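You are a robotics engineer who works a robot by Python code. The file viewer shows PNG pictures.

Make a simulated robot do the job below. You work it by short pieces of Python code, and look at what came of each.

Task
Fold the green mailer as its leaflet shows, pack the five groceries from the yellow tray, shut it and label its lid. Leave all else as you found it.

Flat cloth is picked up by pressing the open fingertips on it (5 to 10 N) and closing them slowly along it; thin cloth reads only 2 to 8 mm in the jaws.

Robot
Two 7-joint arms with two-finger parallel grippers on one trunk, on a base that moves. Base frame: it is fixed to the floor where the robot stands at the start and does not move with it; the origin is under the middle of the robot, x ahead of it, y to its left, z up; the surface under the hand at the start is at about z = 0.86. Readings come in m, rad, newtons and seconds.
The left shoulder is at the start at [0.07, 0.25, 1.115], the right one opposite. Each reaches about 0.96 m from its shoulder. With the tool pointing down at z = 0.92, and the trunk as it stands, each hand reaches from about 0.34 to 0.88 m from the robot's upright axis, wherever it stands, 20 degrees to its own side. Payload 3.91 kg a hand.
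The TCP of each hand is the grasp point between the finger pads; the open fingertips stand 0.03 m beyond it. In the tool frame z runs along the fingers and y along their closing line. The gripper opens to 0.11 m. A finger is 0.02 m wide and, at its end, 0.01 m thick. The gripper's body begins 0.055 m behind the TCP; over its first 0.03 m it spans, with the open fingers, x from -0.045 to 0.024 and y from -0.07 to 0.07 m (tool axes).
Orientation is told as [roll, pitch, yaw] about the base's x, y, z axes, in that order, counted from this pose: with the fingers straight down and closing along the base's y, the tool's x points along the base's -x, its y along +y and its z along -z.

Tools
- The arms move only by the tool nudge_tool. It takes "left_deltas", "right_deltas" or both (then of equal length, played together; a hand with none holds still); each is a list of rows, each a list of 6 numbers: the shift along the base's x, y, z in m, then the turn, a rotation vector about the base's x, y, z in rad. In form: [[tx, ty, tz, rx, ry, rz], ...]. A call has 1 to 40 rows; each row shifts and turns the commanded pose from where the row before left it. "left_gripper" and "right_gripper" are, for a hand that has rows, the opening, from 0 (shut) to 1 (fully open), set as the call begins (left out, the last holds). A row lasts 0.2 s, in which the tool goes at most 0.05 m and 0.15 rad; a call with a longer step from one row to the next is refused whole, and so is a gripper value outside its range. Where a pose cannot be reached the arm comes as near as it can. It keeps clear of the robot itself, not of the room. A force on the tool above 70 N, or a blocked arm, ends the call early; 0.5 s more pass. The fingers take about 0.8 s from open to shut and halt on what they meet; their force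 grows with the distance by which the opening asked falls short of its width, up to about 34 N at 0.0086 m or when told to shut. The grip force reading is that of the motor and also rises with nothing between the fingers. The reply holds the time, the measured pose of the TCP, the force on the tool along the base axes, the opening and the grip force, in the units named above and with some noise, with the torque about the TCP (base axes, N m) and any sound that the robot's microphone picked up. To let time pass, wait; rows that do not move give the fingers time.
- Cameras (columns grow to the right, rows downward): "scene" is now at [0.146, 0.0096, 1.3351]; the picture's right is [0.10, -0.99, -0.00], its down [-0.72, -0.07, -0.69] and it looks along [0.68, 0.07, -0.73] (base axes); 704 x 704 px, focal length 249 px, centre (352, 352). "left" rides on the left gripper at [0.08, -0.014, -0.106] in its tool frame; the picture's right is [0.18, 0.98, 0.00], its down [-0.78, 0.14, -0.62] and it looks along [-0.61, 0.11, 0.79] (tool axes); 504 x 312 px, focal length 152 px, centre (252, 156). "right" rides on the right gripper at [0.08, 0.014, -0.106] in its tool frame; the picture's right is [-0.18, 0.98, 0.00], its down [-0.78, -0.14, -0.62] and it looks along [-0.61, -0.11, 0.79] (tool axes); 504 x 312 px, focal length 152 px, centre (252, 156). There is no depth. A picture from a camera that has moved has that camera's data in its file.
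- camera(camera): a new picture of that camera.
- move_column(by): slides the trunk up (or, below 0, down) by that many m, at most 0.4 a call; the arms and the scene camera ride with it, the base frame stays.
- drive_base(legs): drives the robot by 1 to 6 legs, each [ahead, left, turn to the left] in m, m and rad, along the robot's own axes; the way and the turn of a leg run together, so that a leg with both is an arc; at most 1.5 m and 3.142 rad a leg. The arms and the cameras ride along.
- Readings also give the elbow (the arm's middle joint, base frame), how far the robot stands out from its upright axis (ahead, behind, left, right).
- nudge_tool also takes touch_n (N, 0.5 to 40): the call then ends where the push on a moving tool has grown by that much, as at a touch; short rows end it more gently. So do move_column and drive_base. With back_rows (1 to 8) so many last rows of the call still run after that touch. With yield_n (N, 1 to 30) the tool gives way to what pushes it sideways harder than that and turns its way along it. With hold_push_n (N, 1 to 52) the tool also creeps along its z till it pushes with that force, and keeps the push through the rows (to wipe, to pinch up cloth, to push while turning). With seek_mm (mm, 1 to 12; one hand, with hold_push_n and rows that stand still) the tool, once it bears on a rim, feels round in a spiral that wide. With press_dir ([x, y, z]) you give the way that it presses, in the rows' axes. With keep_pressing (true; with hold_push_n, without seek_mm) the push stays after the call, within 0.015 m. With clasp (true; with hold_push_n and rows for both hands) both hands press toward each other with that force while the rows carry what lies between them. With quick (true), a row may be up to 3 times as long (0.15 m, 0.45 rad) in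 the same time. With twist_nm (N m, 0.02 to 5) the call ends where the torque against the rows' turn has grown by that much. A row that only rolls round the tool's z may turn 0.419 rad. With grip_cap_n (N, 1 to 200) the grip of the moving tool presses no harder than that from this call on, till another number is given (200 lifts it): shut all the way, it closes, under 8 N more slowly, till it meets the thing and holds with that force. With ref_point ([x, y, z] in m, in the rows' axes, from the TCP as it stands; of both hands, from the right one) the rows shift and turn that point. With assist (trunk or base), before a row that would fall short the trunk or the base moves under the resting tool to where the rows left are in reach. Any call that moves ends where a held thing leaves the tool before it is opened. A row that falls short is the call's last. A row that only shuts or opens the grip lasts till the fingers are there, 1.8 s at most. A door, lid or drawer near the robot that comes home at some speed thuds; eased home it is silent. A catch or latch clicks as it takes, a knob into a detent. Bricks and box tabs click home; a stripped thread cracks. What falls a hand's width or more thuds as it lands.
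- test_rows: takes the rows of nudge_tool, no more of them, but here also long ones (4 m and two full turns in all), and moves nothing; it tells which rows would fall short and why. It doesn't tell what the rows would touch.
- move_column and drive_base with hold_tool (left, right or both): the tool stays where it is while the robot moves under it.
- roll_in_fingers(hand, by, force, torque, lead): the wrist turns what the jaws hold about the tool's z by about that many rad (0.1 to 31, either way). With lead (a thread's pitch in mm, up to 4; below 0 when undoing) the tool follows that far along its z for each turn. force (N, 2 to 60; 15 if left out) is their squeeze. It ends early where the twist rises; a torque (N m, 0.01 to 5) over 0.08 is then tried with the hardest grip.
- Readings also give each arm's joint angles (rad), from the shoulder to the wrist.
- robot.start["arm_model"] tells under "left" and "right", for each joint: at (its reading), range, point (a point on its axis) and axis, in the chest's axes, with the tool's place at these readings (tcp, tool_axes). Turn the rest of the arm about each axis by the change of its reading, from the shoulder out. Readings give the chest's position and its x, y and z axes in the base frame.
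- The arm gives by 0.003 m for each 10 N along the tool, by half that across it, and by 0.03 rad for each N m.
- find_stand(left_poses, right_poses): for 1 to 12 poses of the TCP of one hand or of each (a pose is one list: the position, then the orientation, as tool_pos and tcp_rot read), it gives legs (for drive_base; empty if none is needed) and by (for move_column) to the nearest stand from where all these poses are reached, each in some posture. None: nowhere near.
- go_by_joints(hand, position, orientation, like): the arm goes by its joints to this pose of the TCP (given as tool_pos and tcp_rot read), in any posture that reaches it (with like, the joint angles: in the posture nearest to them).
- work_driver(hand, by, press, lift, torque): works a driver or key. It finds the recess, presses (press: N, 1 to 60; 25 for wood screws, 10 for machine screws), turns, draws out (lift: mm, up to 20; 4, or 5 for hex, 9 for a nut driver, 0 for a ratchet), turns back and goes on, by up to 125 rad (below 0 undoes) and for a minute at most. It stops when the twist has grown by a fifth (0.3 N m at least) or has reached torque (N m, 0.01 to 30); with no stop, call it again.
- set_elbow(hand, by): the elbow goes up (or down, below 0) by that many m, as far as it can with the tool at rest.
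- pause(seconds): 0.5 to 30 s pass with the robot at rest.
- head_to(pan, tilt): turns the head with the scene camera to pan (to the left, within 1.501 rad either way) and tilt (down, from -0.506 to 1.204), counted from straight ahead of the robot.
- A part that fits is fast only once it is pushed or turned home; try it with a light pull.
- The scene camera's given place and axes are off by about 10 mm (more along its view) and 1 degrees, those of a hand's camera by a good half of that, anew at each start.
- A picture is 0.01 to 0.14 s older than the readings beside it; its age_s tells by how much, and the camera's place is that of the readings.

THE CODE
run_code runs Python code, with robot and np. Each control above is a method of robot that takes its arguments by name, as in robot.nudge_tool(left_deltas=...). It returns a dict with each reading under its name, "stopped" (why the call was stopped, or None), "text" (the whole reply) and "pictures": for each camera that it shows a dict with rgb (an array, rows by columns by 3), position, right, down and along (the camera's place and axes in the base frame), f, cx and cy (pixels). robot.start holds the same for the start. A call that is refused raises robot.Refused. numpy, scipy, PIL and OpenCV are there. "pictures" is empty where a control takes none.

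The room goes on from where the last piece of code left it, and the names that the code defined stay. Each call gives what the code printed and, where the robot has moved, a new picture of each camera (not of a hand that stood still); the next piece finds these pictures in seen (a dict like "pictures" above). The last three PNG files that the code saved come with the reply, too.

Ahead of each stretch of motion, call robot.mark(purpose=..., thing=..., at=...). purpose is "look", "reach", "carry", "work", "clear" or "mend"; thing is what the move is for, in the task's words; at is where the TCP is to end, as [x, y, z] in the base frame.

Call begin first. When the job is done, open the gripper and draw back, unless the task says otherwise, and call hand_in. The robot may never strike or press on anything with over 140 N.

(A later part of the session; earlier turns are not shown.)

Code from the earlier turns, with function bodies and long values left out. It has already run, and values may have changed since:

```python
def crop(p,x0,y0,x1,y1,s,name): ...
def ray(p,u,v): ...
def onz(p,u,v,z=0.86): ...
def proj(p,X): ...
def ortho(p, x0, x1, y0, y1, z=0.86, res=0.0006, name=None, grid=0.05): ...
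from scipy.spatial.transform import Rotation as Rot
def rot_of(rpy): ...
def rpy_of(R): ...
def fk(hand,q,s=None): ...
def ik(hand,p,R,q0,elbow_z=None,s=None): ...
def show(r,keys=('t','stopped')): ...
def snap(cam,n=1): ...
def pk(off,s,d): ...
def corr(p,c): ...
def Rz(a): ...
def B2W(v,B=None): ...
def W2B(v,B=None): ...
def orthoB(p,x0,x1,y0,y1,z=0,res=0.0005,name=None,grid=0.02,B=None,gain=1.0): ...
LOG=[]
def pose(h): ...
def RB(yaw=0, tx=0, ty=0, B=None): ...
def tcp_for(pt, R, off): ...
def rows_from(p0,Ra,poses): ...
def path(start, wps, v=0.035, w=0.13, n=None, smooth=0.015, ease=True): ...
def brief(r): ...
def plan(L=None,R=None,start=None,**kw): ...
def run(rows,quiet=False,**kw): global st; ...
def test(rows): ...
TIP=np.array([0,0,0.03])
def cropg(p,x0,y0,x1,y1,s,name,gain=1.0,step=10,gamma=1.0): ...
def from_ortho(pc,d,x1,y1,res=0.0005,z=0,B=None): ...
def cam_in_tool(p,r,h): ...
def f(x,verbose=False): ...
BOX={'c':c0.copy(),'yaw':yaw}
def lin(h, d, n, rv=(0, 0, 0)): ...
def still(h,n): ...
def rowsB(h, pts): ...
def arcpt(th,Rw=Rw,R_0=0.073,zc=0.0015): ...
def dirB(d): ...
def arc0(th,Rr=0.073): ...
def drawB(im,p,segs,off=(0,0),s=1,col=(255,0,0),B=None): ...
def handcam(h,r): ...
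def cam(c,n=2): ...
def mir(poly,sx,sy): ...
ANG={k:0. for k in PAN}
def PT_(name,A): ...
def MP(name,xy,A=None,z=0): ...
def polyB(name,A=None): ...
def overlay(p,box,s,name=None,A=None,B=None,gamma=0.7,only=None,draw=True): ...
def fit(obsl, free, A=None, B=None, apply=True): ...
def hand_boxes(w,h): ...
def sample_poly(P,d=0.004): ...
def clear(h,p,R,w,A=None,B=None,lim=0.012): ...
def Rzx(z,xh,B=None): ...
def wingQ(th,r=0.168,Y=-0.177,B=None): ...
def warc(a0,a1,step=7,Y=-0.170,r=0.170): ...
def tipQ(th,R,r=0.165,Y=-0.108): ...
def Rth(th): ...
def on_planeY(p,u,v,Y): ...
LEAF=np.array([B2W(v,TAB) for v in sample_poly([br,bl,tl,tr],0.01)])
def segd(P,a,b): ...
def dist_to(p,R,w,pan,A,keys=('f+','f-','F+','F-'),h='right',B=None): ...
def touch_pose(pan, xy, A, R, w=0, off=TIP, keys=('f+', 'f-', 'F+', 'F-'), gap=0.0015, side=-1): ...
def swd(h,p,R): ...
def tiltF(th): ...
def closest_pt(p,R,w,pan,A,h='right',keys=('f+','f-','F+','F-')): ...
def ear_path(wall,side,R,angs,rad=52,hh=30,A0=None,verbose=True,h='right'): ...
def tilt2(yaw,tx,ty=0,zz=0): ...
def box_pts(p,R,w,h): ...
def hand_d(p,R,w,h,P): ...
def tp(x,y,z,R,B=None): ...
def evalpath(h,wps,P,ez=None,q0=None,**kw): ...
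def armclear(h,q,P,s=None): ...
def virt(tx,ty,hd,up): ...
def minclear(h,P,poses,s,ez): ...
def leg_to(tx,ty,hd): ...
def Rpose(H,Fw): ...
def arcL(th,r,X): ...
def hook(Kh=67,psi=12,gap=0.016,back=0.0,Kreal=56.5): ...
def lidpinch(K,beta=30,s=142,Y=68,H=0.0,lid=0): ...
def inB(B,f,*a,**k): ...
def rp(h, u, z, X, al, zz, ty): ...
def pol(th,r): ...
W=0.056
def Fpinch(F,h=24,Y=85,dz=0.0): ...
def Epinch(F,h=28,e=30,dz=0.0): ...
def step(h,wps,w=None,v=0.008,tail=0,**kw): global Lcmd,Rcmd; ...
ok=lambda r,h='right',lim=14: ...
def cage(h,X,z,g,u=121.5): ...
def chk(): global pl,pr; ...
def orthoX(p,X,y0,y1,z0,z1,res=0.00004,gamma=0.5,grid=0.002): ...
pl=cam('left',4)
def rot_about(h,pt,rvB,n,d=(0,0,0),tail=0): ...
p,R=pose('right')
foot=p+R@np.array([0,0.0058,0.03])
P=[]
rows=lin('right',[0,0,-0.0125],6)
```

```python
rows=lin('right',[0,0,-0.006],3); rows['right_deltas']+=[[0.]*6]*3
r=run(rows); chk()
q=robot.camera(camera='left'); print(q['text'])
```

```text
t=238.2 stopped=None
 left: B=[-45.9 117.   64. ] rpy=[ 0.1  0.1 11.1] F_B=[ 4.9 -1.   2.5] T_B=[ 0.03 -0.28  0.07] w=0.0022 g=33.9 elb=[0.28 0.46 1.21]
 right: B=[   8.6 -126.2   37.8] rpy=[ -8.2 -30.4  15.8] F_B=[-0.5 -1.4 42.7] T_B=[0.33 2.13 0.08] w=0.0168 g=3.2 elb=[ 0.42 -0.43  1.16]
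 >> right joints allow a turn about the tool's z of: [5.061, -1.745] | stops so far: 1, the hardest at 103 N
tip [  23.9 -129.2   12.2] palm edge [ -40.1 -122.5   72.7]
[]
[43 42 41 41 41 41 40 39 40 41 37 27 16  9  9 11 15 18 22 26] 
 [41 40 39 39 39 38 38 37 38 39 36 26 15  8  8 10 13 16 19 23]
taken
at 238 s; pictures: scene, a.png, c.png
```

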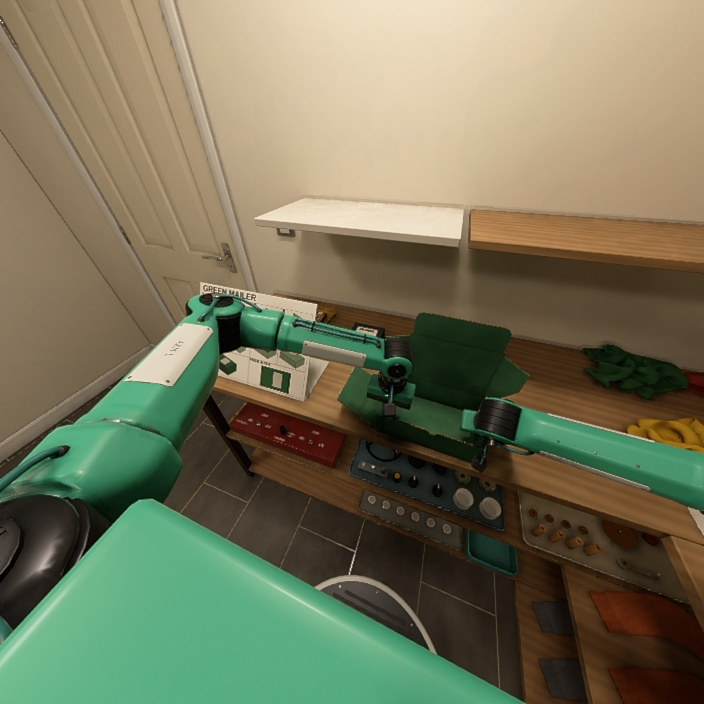

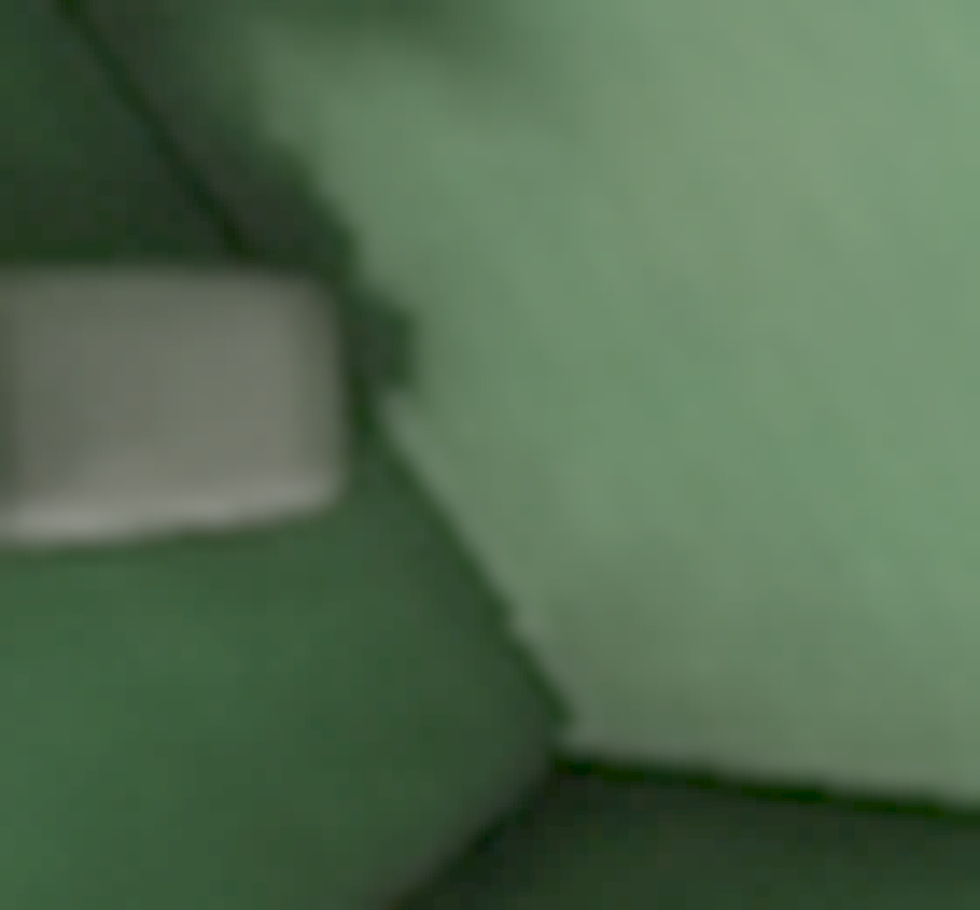

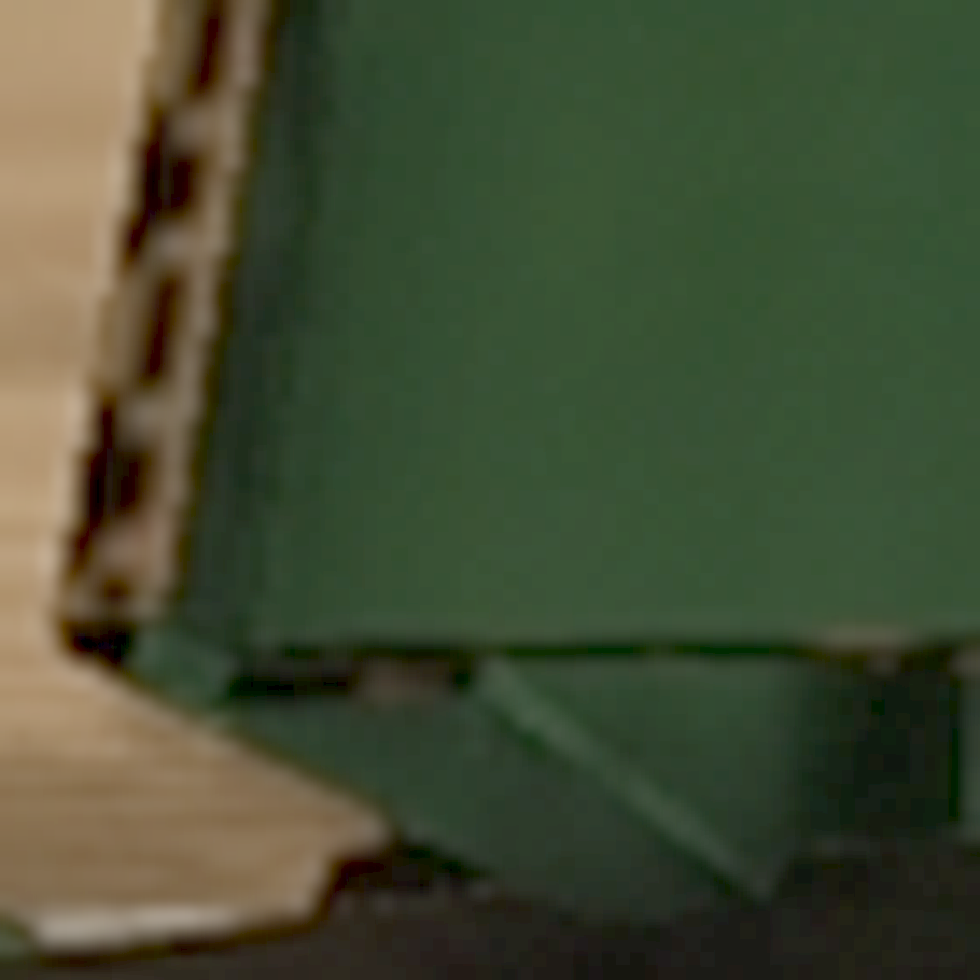

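```python
rows=rowsB('right',[[0,0,0.003],[0,0,0.005]]); rows['right_deltas']+=[[0.]*6]*4
r=run(rows,right_gripper=0.0); chk()
```

```text
t=239.5 stopped=None
 left: B=[-46.  116.9  64. ] rpy=[ 0.1  0.1 11.1] F_B=[ 3.4 -1.6  1.7] T_B=[ 0.02 -0.45  0.05] w=0.0022 g=34.3 elb=[0.28 0.46 1.21]
 right: B=[   8.4 -126.    38.2] rpy=[ -6.5 -30.1  14.3] F_B=[-3.2 -0.2 29.2] T_B=[ 1.21  1.8  -0.39] w=0.0138 g=28.4 elb=[ 0.42 -0.43  1.16]
 >> right joints allow a turn about the tool's z of: [5.236, -1.745] | stops so far: 1, the hardest at 103 N
tip [  23.6 -128.5   12.5] palm edge [ -40.  -122.7   73.5]
[]
[43 42 42 41 41 40 40 39 40 40 37 27 16  9  9 10 11 13 16 20] 
 [41 40 40 39 39 38 37 37 38 39 35 26 15  9  8  9 10 12 15 18]
at 240 s; pictures: scene, a.png, c.png
```

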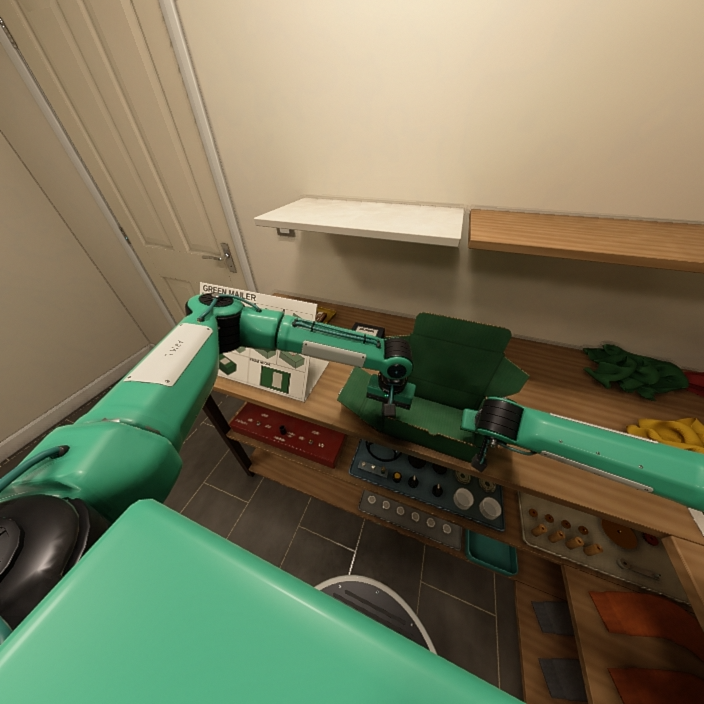

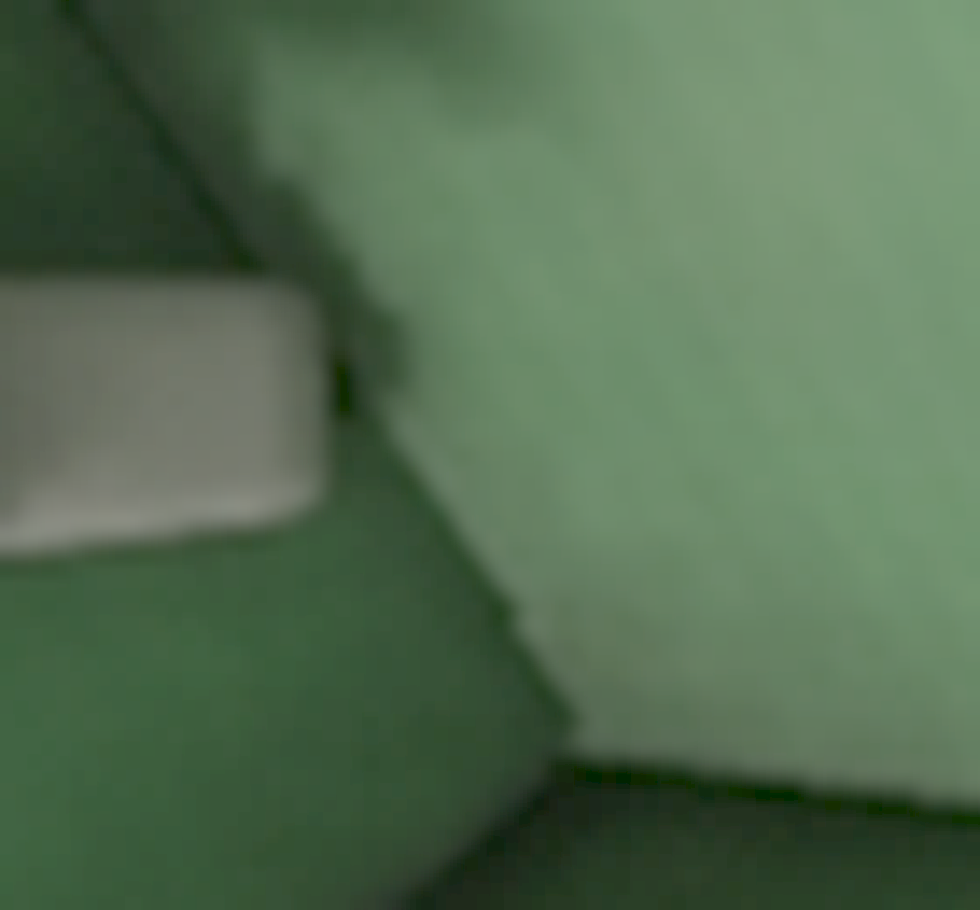

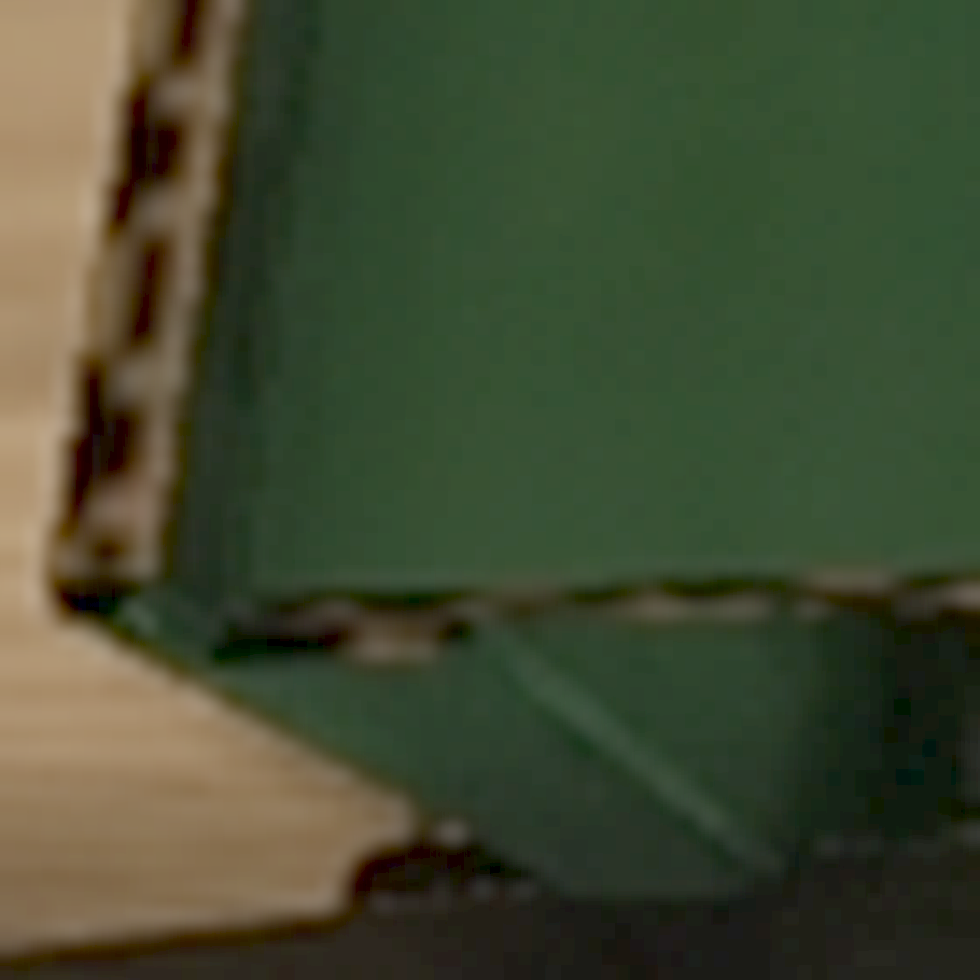

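```python
p,R=pose('right'); foot=p+R@np.array([0,0.0,0.03]); P=[]
for s,dz in((0.0,0.008),(0.5,0.015),(1,0.018),(1,0.018)):
    Q=Rot.from_rotvec(Rz(BOX['yaw'])@np.radians([7*s,0,0])).as_matrix()
    P.append((foot+Q@(p-foot)+Rz(BOX['yaw'])@np.array([0,0.006*s,dz]),Q@R))
r=run({'right_deltas':rows_from(p,R,P)},right_gripper=0.028/0.11); chk()
cropg(pl,0,60,200,260,4,'b.png',gamma=0.55)
```

```text
t=241.1 stopped=None
 left: B=[-46. 117.  64.] rpy=[ 0.1  0.1 10.9] F_B=[-0.5  0.8  3.8] T_B=[ 0.   -0.46 -0.01] w=0.0022 g=34.0 elb=[0.28 0.46 1.21]
 right: B=[   9.3 -126.2   42.1] rpy=[ -1.7 -32.7  11.9] F_B=[ 1.3 -0.8  1.8] T_B=[-0.01  0.09 -0.01] w=0.0278 g=0.1 elb=[ 0.42 -0.45  1.16]
 >> right joints allow a turn about the tool's z of: [5.236, -1.92] | stops so far: 1, the hardest at 103 N
tip [  25.5 -126.7   16.9] palm edge [ -40.6 -125.5   75.5]
[]
[40 39 39 38 38 39 39 39 39 39 34 25 15 12 15 20 24 29 34 39] 
 [38 37 36 36 36 36 36 36 37 37 32 23 14 11 13 18 22 26 30 35]
at 241 s; pictures: scene, right, a.png, c.png, b.png
```

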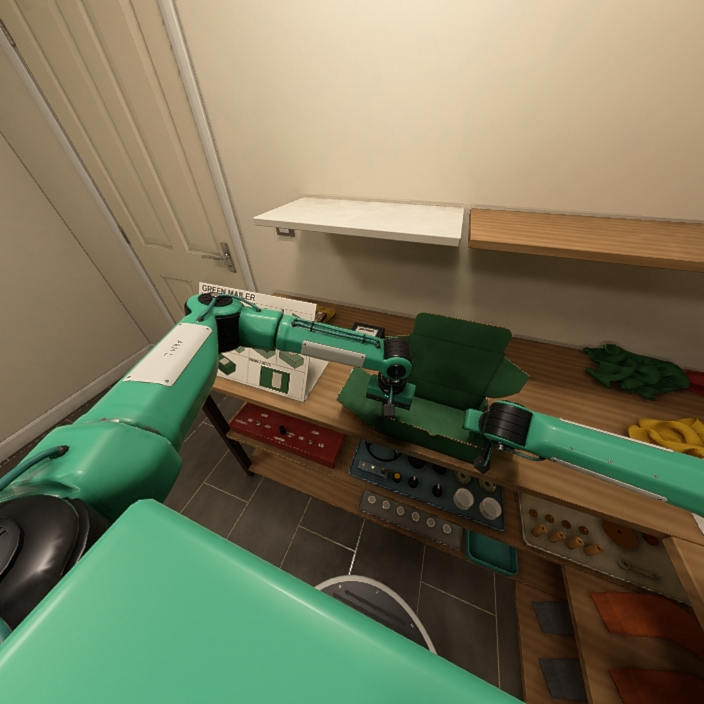

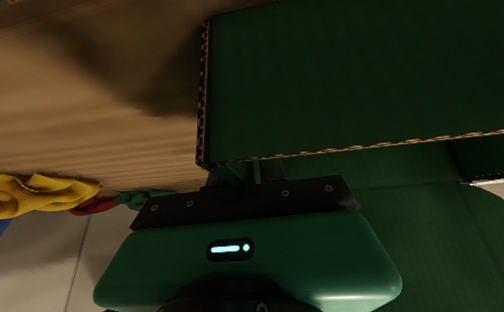

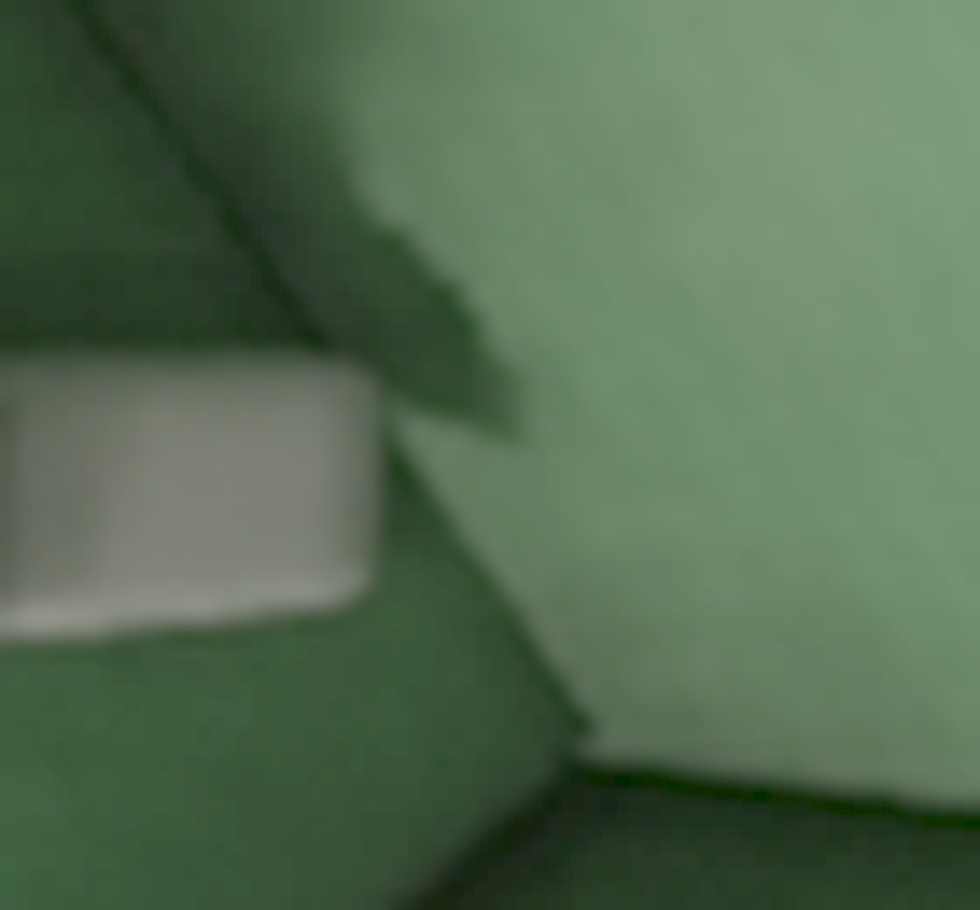

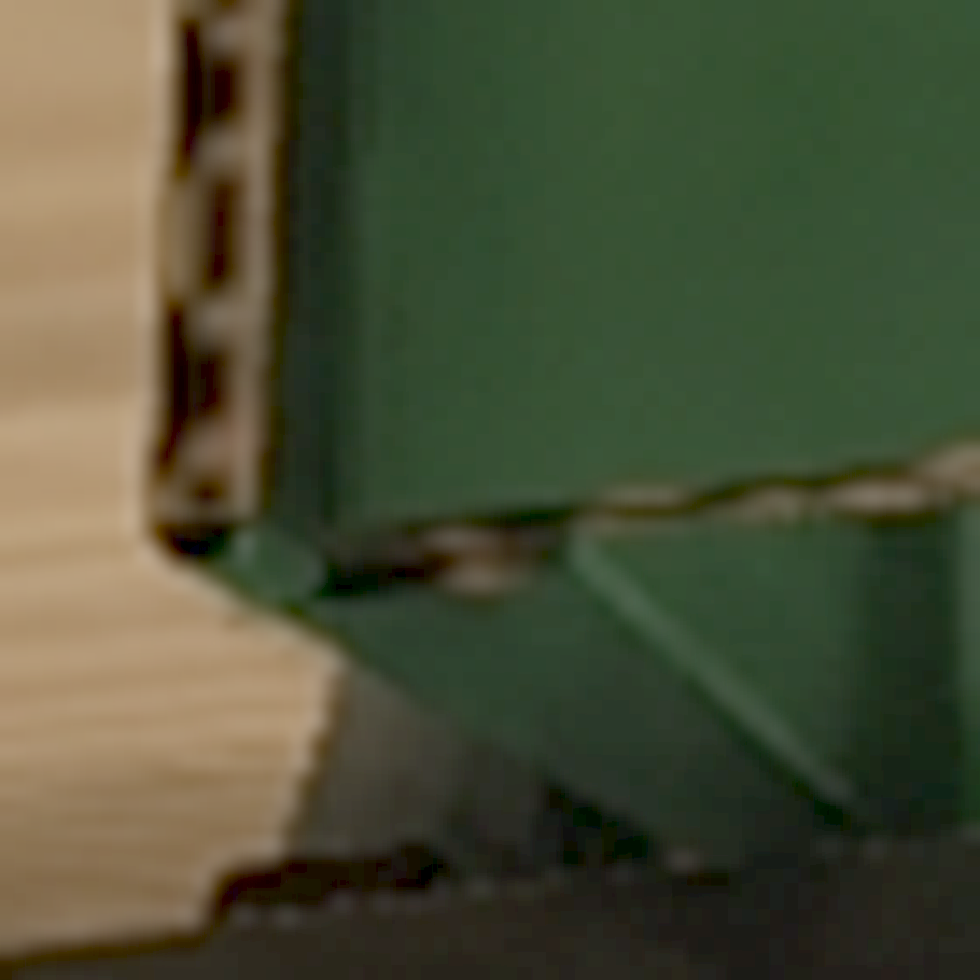

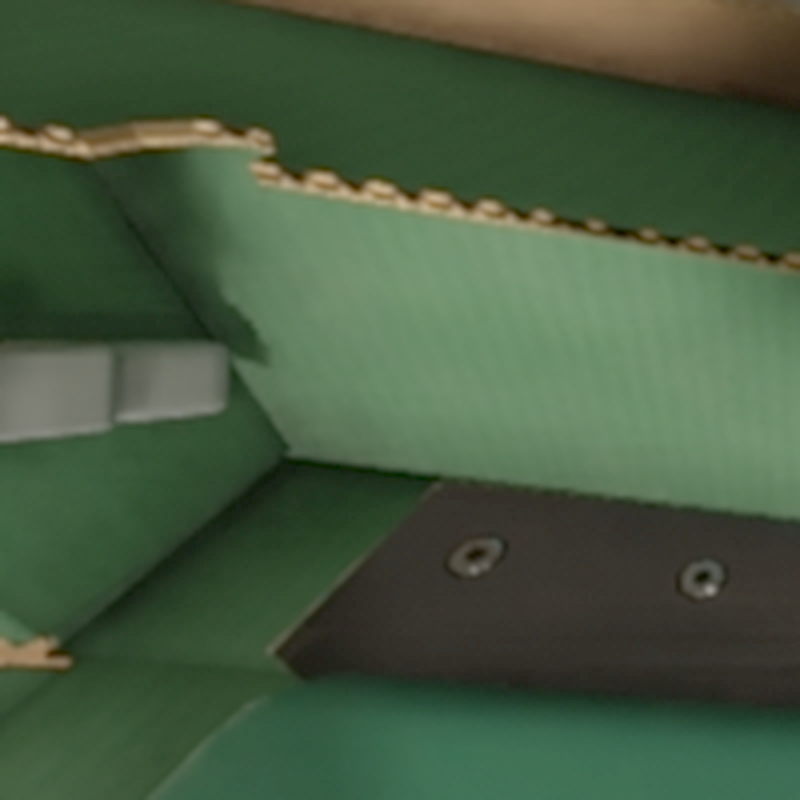

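```python
import re
for x in LOG:
    if re.search('sound|click|heard|thud|micro',x['text'],re.I): print(x['t'],x['text'])
print(LOG[-3]['text'])
print(robot.start['text'][:1500] if 'text' in robot.start else robot.start.keys())
```

```text
t: 238.2
left_tool_pos: [0.4659, 0.1497, 0.9259]
left_tcp_rot: [0.001, 0.002, 0.194]
left_ft_force: [5.0, -0.1, 2.5]
left_mean force: [4.62, -0.72, 2.36]
left_torque: [0.08, -0.27, 0.07]
left_gripper_width: 0.0022
left_finger_force: 33.9
left_joint angles: [1.45, 0.529, -1.778, 1.775, 1.412, -1.332, 1.276]
left_elbow: [0.2793, 0.4558, 1.2064]
right_tool_pos: [0.5654, -0.0788, 0.8997]
right_tcp_rot: [-0.143, -0.53, 0.275]
right_ft_force: [-0.2, -1.5, 42.7]
right_mean force: [-1.75, -1.74, 40.94]
right_torque: [-0.08, 2.15, 0.08]
right_gripper_width: 0.0168
right_finger_force: 3.2
right_joint angles: [1.293, 0.62, -1.751, 1.878, -2.463, 1.332, -1.723]
right_elbow: [0.4248, -0.4339, 1.1603]
right joints allow a turn about the tool's z of: [5.061, -1.745]
trunk travel left (down, up): [-0.69, 0.25]
robot x, y, heading: [-0.052, -0.0518, 0.198]
stands out: [0.622, 0.29, 0.509, 0.539]
chest position: [-0.0485, -0.0517, 1.2542]
chest axes: [[0.981, 0.1942, -0.0008], [-0.1942, 0.981, -0.0002], [0.0008, 0.0004, 1.0]]
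head pan, tilt: [0.36, 0.721]
stops so far: 1, the hardest at 103 N
t: 0.0
left_tool_pos: [0.5323, 0.1938, 1.0218]
left_tcp_rot: [0.0, 0.003, 0.0]
left_ft_force: [-0.6, -0.1, 0.3]
left_torque: [-0.02, 0.03, -0.01]
left_gripper_width: 0.1101
left_finger_force: 0.1
left_joint angles: [1.466, 0.749, -1.166, 1.93, 1.614, -1.909, 1.175]
left_elbow: [0.3784, 0.5114, 1.0897]
right_tool_pos: [0.68, -0.1834, 1.0101]
right_tcp_rot: [0.001, 0.002, 0.001]
right_ft_force: [-0.4, 0.3, -0.2]
right_torque: [0.04, 0.0, -0.04]
right_gripper_width: 0.11
right_finger_force: 0.2
right_joint angles: [1.527, 0.538, -1.265, 1.405, -1.66, 1.841, -2.292]
right_elbow: [0.4261, -0.4375, 1.1045]
trunk travel left (down, up): [-0.55, 0.39]
robot x, y, heading: [0.0019, 0.0014, -0.001]
stands out: [0.734, 0.29, 0.589, 0.521]
chest position: [0.0053, 0.0013, 1.1138]
chest axes: [[1.0, 0.0, -0.0044], [0.0, 1.0, -0.0002], [0.0044, 0.0002, 1.0]]
head pan, tilt: [0.103, 0.81]
at 241 s; pictures: none, as the robot has not moved
```

```python
p,R=pose('right')
rows={'right_deltas':rot_about('right',p,[1.2,0,0],3,d=(0,0.001,-0.004),tail=2)}
robot.mark(purpose='reach',thing='right wall of the green mailer (to hold the box)',at=[float(a) for a in p])
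r=run(rows,right_gripper=0.0)
ps=cam('scene',6);pl=cam('left',3);pr=cam('right',3)
ANG.update(K=89.5,F=90.5,pR=93,iR=87,eFL=90,eKL=80,eKR=90,eFR=90,sL=35,lid=0)
cropg(ps,330,295,540,480,5,'a.png',gamma=0.6);overlay(pl,(0,0,504,312),2,'b.png',gamma=0.6);overlay(pr,(0,0,504,312),2,'c.png',gamma=0.6)
```

```text
t=242.1 stopped=None
 left: B=[-46.1 116.9  64. ] rpy=[ 0.1  0.2 10.9] F_B=[ 1.6 -1.1  3.6] T_B=[-0.01 -0.48  0.02] w=0.0022 g=33.2 elb=[0.28 0.46 1.21]
 right: B=[   9.6 -126.1   42. ] rpy=[ -0.3 -32.8  10.6] F_B=[-1.3 -2.7 10.8] T_B=[-0.14  0.02 -0.08] w=0.009 g=33.9 elb=[ 0.42 -0.45  1.16]
 >> right joints allow a turn about the tool's z of: [5.236, -1.92] | stops so far: 1, the hardest at 103 N
at 242 s; pictures: scene, right, a.png, b.png, c.png
```

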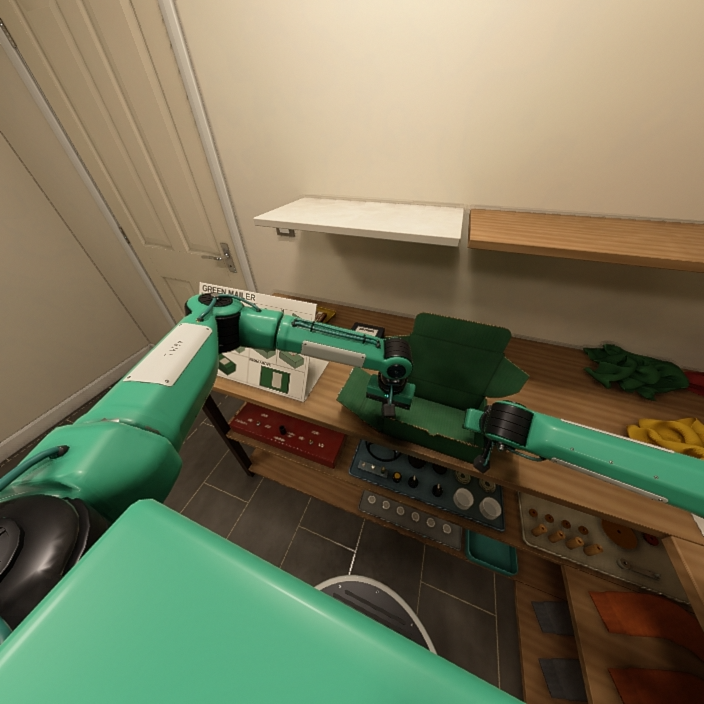

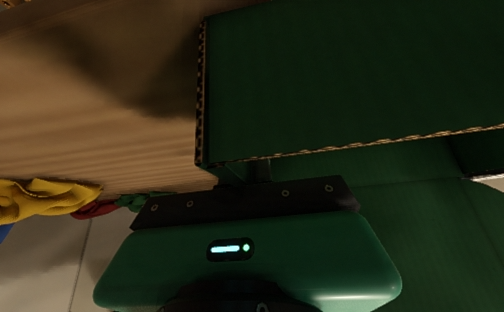

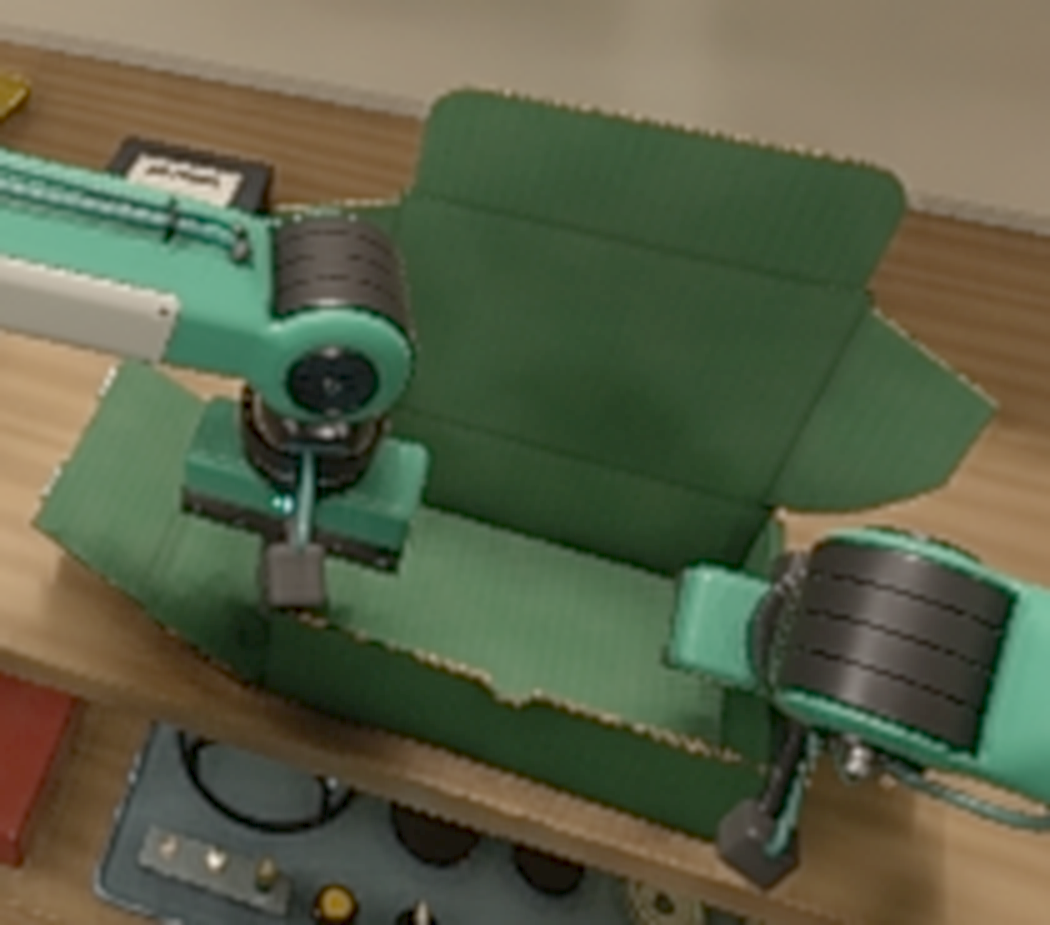

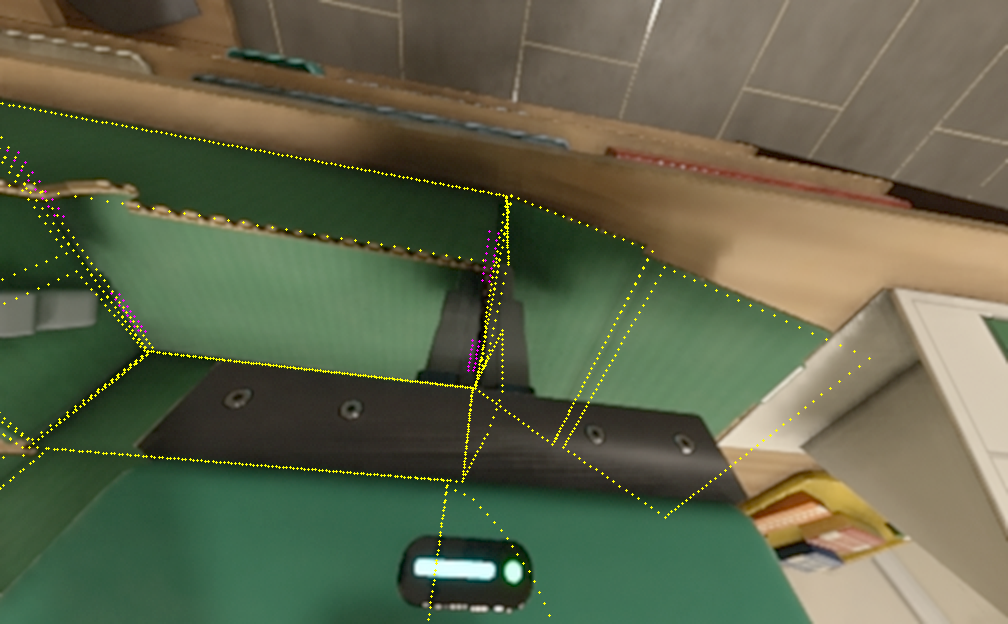

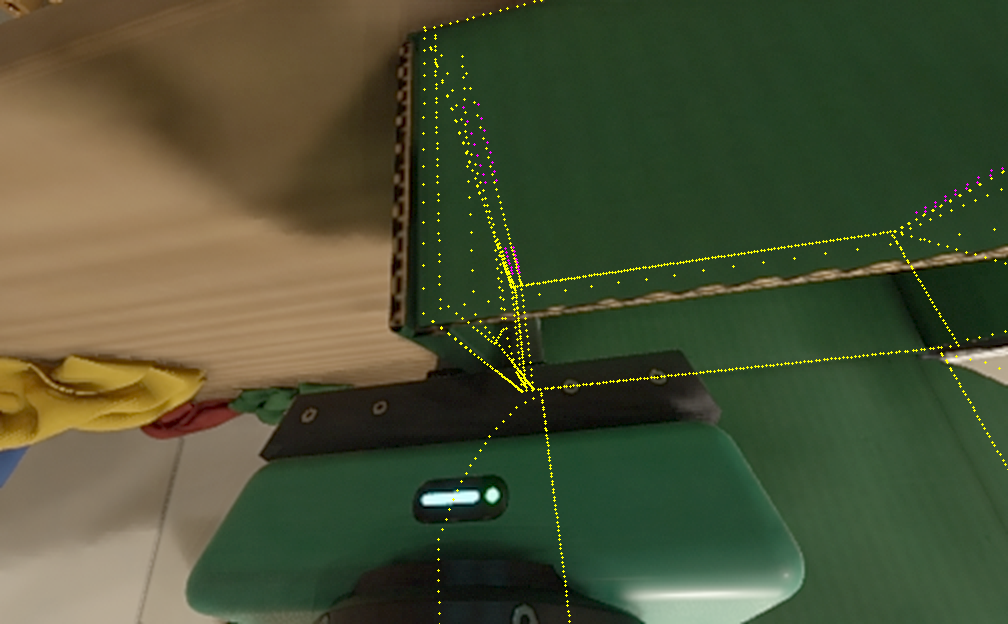

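```python
obs=[(ps,(330,295),5,[('iL',(-72.5,277.5),(36,522)),('wR',(279,-177),(996,407)),('lid',(308,-111),(870,297)),('lid',(308,111),(402,203)),('base',(-79,123),(262,686)),('lid',(153,-111),(770,508))]),
 (pl,(0,0),2,[('iL',(-72.5,277.5),(829,331)),('base',(-79,123),(503,195)),('sL',(-79.5,197.5),(648,248))]),
 (pr,(0,0),2,[('sR',(-79.5,-197.5),(397,327)),('sR',(-79.5,-123),(408,38)),('base',(79,120.5),(896,272))][:2])]
A_,B_=fit(obs,['lid','sL','wR','pose'],apply=False)
print((W2B(B_['c'])*1000).round(1),np.degrees(B_['yaw']-BOX['yaw']))
for h in('left','right'): print(h,(W2B(pose(h)[0],B_)*1000).round(1))
```

```text
res [-1.1  1.   0.6  0.3  0.3  0.6 -0.2 -1.3 -0.6 -0.2 -2.2  0.4  1.2 -0.5 -0.9  2.3 -2.5 -0.4  0.3 -3.2 -0.3  0.8]
{'lid': np.float64(-0.4), 'sL': np.float64(26.6), 'wR': np.float64(18.4)} pose in table frame [-75.3  33.4   0. ] -1.54
[ 1.9 -5.4  0. ] -0.18323423304457187
left [-48.4 122.1  64. ]
right [   8.2 -120.7   42. ]
at 242 s; pictures: none, as the robot has not moved
```

```python
ANG.update(A_); BOX.update(B_)
for al,zz,X in((22,20,-45),(25,25,-45),(30,20,-45),(18,20,-45),(22,30,-45)):
    w=[rp('left',215,110,X,al*0.6,zz*0.6,0.01),rp('left',272,92,X,al,zz,0.01),rp('left',270,62,X,al,zz,0.01)]
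    print(al,zz,end=' ');evalpath('left',w,LEAF); 
    p,R=w[-1]; print('    closed hand',round(hand_d(p,R,0.0,'left',LEAF),3),clear('left',p,R,0,ANG,lim=0.015))
```

```text
22 20 ez None min upper/fore/hand [0.207 0.097 0.033] elbow z 1.21 1.23 q5 1.43 1.57 q6 -1.32 -0.99 q7 1.14 1.26 err 0.0
    closed hand 0.033 {'f-:iL': 8}
25 25 ez None min upper/fore/hand [0.207 0.103 0.039] elbow z 1.21 1.23 q5 1.42 1.54 q6 -1.31 -0.92 q7 1.23 1.28 err 0.0
    closed hand 0.039 {'f-:iL': 7}
30 20 ez None min upper/fore/hand [0.208 0.095 0.027] elbow z 1.2 1.22 q5 1.43 1.65 q6 -1.31 -0.86 q7 1.02 1.26 err 0.0
    closed hand 0.027 {'f-:iL': 8}
18 20 ez None min upper/fore/hand [0.206 0.098 0.035] elbow z 1.21 1.23 q5 1.43 1.55 q6 -1.32 -1.05 q7 1.19 1.27 err 0.0
    closed hand 0.035 {'f-:iL': 7}
22 30 ez None min upper/fore/hand [0.207 0.11  0.048] elbow z 1.21 1.23 q5 1.42 1.51 q6 -1.32 -0.96 q7 1.28 1.39 err 0.0
    closed hand 0.048 {'f+:iL': 15, 'f-:iL': 6}
at 242 s; pictures: none, as the robot has not moved
```

```python
w0=0.020; ty=w0/2+0.01
pL,RLc=pose('left')
wA=[(pL+np.array([0,0,0.052]),RLc),rp('left',195,100,-45,14,14,ty),rp('left',262,98,-45,25,26,ty),rp('left',275,78,-45,28,28,ty),rp('left',268,61,-45,28,28,ty)]
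wB=[rp('left',*pol(t,r_),X,al,zz,ty) for t,r_,X,al,zz in((25,146,-45,28,28),(34,146,-43,29,26),(46,144,-38,31,22))]
evalpath('left',wA+wB,LEAF)
for p,R in path(pose('left'),wA,v=0.026,smooth=0.01): print((W2B(p+R@TIP)*1000).round(),round(hand_d(p,R,w0,'left',LEAF),3),clear('left',p,R,w0,dict(ANG,sL=29),lim=0.008))
wC=[rp('left',*pol(t,r_),X,al,zz,W/2+0.01) for t,r_,X,al,zz in((55,141,-33,32,19),(66,138,-24,34,14),(78,135,-15,35,8),(88,134,-10,35,4))]
wD=[rp('left',108,133,-8,35,2,W/2+.01),rp('left',94,126,-8,34,1,W/2+.01),rp('left',80,114,-8,31,0,W/2+.01),rp('left',68,98.5,-8,24,0,W/2+.01),
    rp('left',74,80,-8,17,0,W/2),rp('left',72.5,68,-8,10,0,W/2),rp('left',72,56,-8,4,0,W/2),rp('left',74,42,-8,0,0,W/2)]
evalpath('left',wA+wB+wC+wD,LEAF); test(plan(L=wA+wB+wC+wD))
PRr=box_pts(*pose('right'),0.009,'right'); print('hand-hand',min(hand_d(p,R,W,'left',PRr) for p,R in wD))
```

```text
ez None min upper/fore/hand [0.202 0.111 0.045] elbow z 1.21 1.23 q5 1.44 1.58 q6 -1.39 -0.85 q7 1.2 1.29 err 0.0
[-49. 122.  46.] 0.187 {}
[-49. 122.  70.] 0.188 {}
[-49. 130.  86.] 0.18 {}
[-49. 152.  89.] 0.15 {}
[-49. 174.  91.] 0.122 {}
[-50. 196.  93.] 0.096 {}
[-50. 219.  95.] 0.076 {}
[-51. 241.  93.] 0.064 {}
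[-52. 263.  91.] 0.059 {}
[-53. 282.  83.] 0.056 {}
[-53. 288.  63.] 0.046 {}
[-53. 284.  52.] 0.041 {}
ez None min upper/fore/hand [0.192 0.096 0.045] elbow z 1.19 1.23 q5 1.44 1.8 q6 -1.39 -0.85 q7 0.83 1.29 err 0.0
{'left_deltas': 20} every row is in reach
hand-hand 0.07809619930277363
at 242 s; pictures: scene
```

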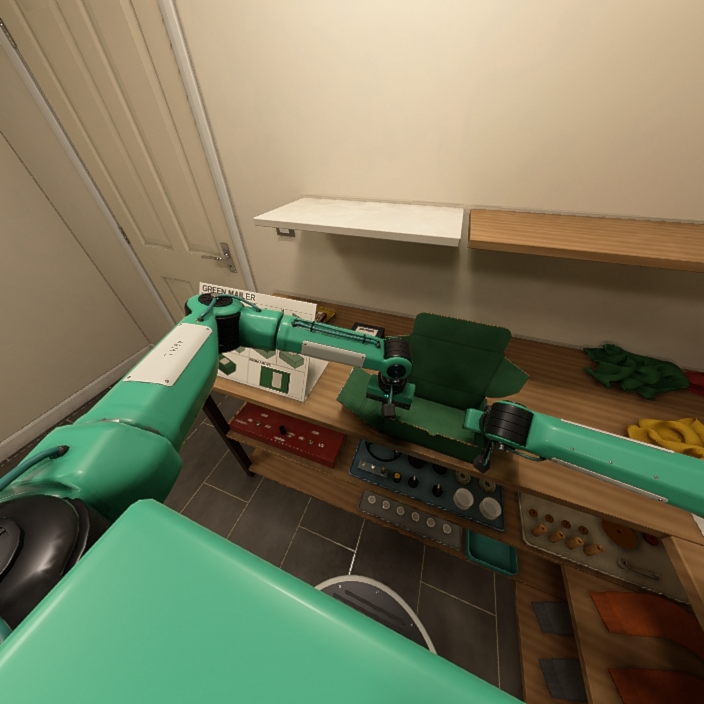

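```python
wA=[(pL+np.array([0,0,0.055]),RLc),rp('left',195,107,-45,14,14,ty),rp('left',262,106,-45,25,26,ty),rp('left',276,80,-45,28,28,ty),rp('left',269,61,-45,28,28,ty)]
rows=plan(L=wA,v=0.028,smooth=0.01); rows['left_deltas']=[[0.]*6]*2+rows['left_deltas']
robot.mark(purpose='reach',thing='left side wall of the green mailer',at=[float(a) for a in wA[-1][0]])
r=run(rows,left_gripper=w0/0.11); Lcmd=wA[-1]
ANG.update(eFL=83)
ps=cam('scene',4);pl=cam('left',2)
overlay(ps,(300,295,540,480),4,'a.png',gamma=0.6);overlay(pl,(0,0,504,312),2,'b.png',gamma=0.6)
```

```text
t=245.9 stopped=None
 left: B=[-58.2 297.1  77.2] rpy=[-27.8   0.9  38.6] F_B=[ 0.7 -0.7  0.6] T_B=[ 0.01  0.01 -0.01] w=0.0204 g=0.0 elb=[0.07 0.59 1.2 ]
 right: B=[   8.1 -119.2   42.4] rpy=[ -0.4 -32.9  10.9] F_B=[-2.  -3.6 11.2] T_B=[-0.09  0.14 -0.14] w=0.009 g=33.9 elb=[ 0.42 -0.45  1.16]
 >> left joints allow a turn about the tool's z of: [4.189, -1.745] | stops so far: 1, the hardest at 103 N
at 246 s; pictures: scene, left, a.png, b.png
```

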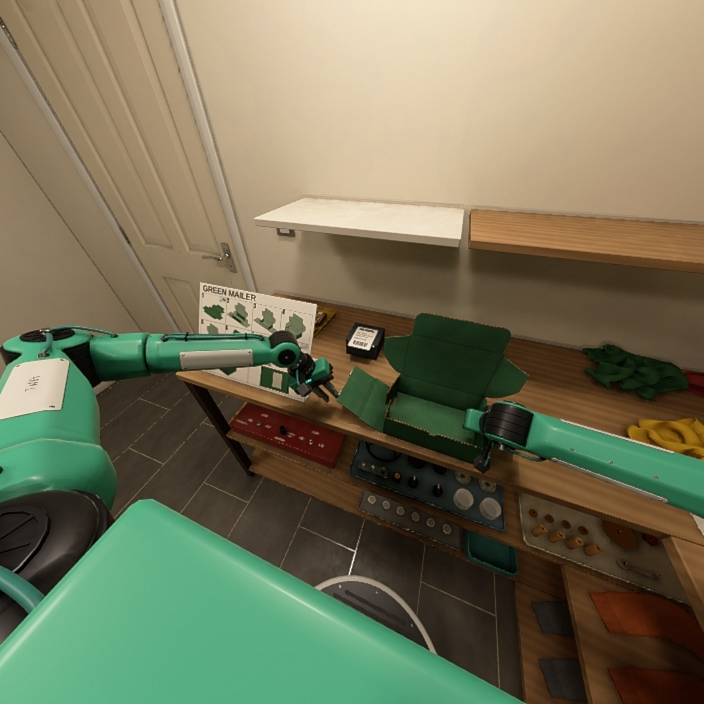

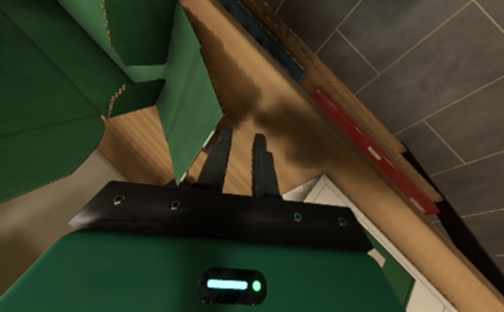

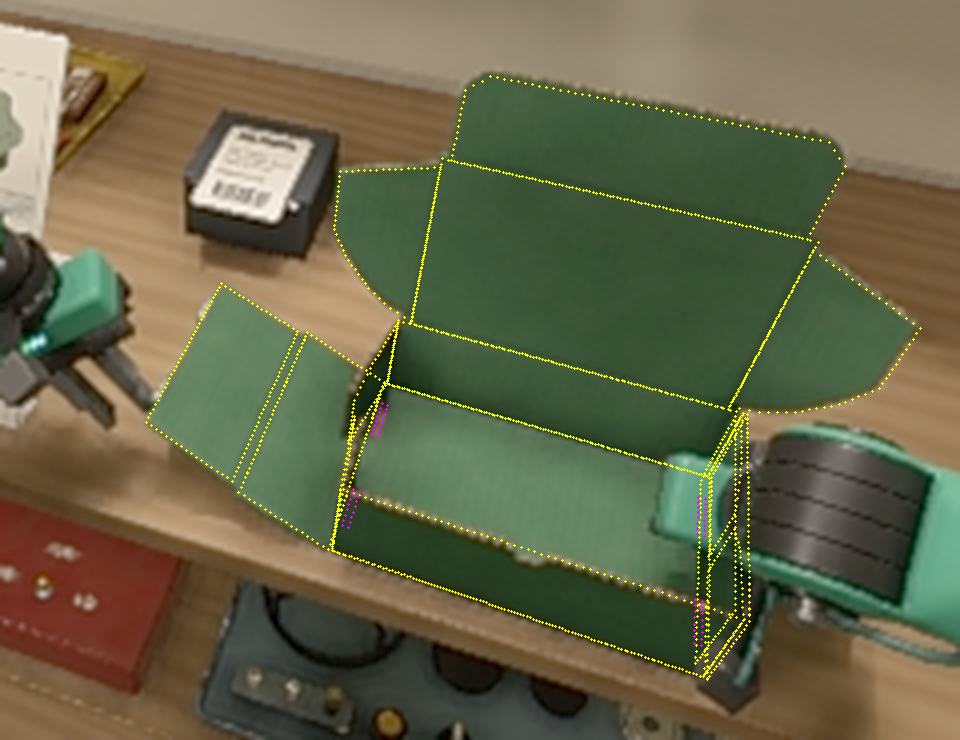

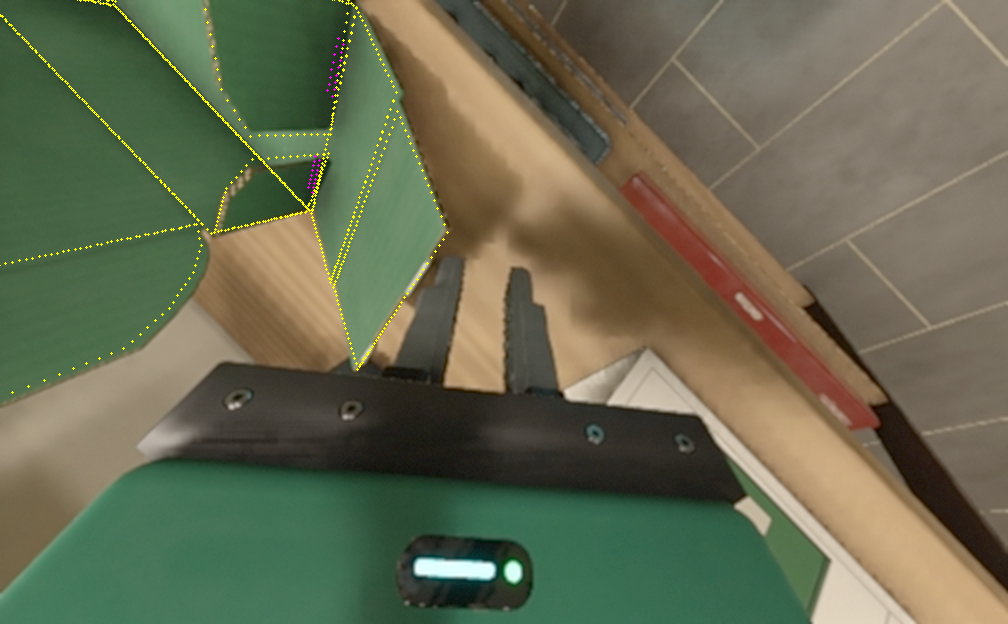

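```python
robot.mark(purpose='work',thing='left side wall of the green mailer',at=[float(a) for a in wC[-1][0]])
r=step('left',wB,v=0.013)
if ok(r,'left',6):
    rows={'left_deltas':[[0.]*6]+rows_from(*Lcmd,path(Lcmd,wC,v=0.016,smooth=0.005))}
    r=run(rows,left_gripper=W/0.11); Lcmd=wC[-1]
    ANG.update(sL=88,pL=1,iL=1,eFL=89,eKL=89)
ps=cam('scene',4);pl=cam('left',2)
overlay(ps,(330,295,540,480),4,'a.png',gamma=0.6);overlay(pl,(0,0,504,312),2,'b.png',gamma=0.6)
```

```text
t=247.5 stopped=None
 left: B=[-49.9 252.6 119.1] rpy=[-31.2   0.9  32.1] F_B=[0.2 0.5 0.5] T_B=[ 0.01  0.01 -0.01] w=0.0204 g=0.0 elb=[0.1  0.58 1.21]
 right: B=[   9.1 -118.8   42.1] rpy=[ -0.2 -32.7  11. ] F_B=[ 0.5 -3.1 11. ] T_B=[-0.02  0.64  0.05] w=0.009 g=33.9 elb=[ 0.42 -0.45  1.16]
 >> left joints allow a turn about the tool's z of: [4.189, -1.745] | stops so far: 1, the hardest at 103 N
t=249.9 stopped=None
 left: B=[-12.9 176.2 136.3] rpy=[-35.    1.   14.4] F_B=[-0.6 -0.1 -0.8] T_B=[ 0.03 -0.02 -0.02] w=0.0559 g=0.0 elb=[0.18 0.54 1.2 ]
 right: B=[   9.4 -118.7   42. ] rpy=[ -0.2 -32.7  10.9] F_B=[ 2.9 -1.5 12. ] T_B=[-0.02  0.94 -0.05] w=0.009 g=33.9 elb=[ 0.42 -0.45  1.16]
 >> left joints allow a turn about the tool's z of: [3.84, -2.793] | stops so far: 1, the hardest at 103 N
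at 250 s; pictures: scene, left, a.png, b.png
```

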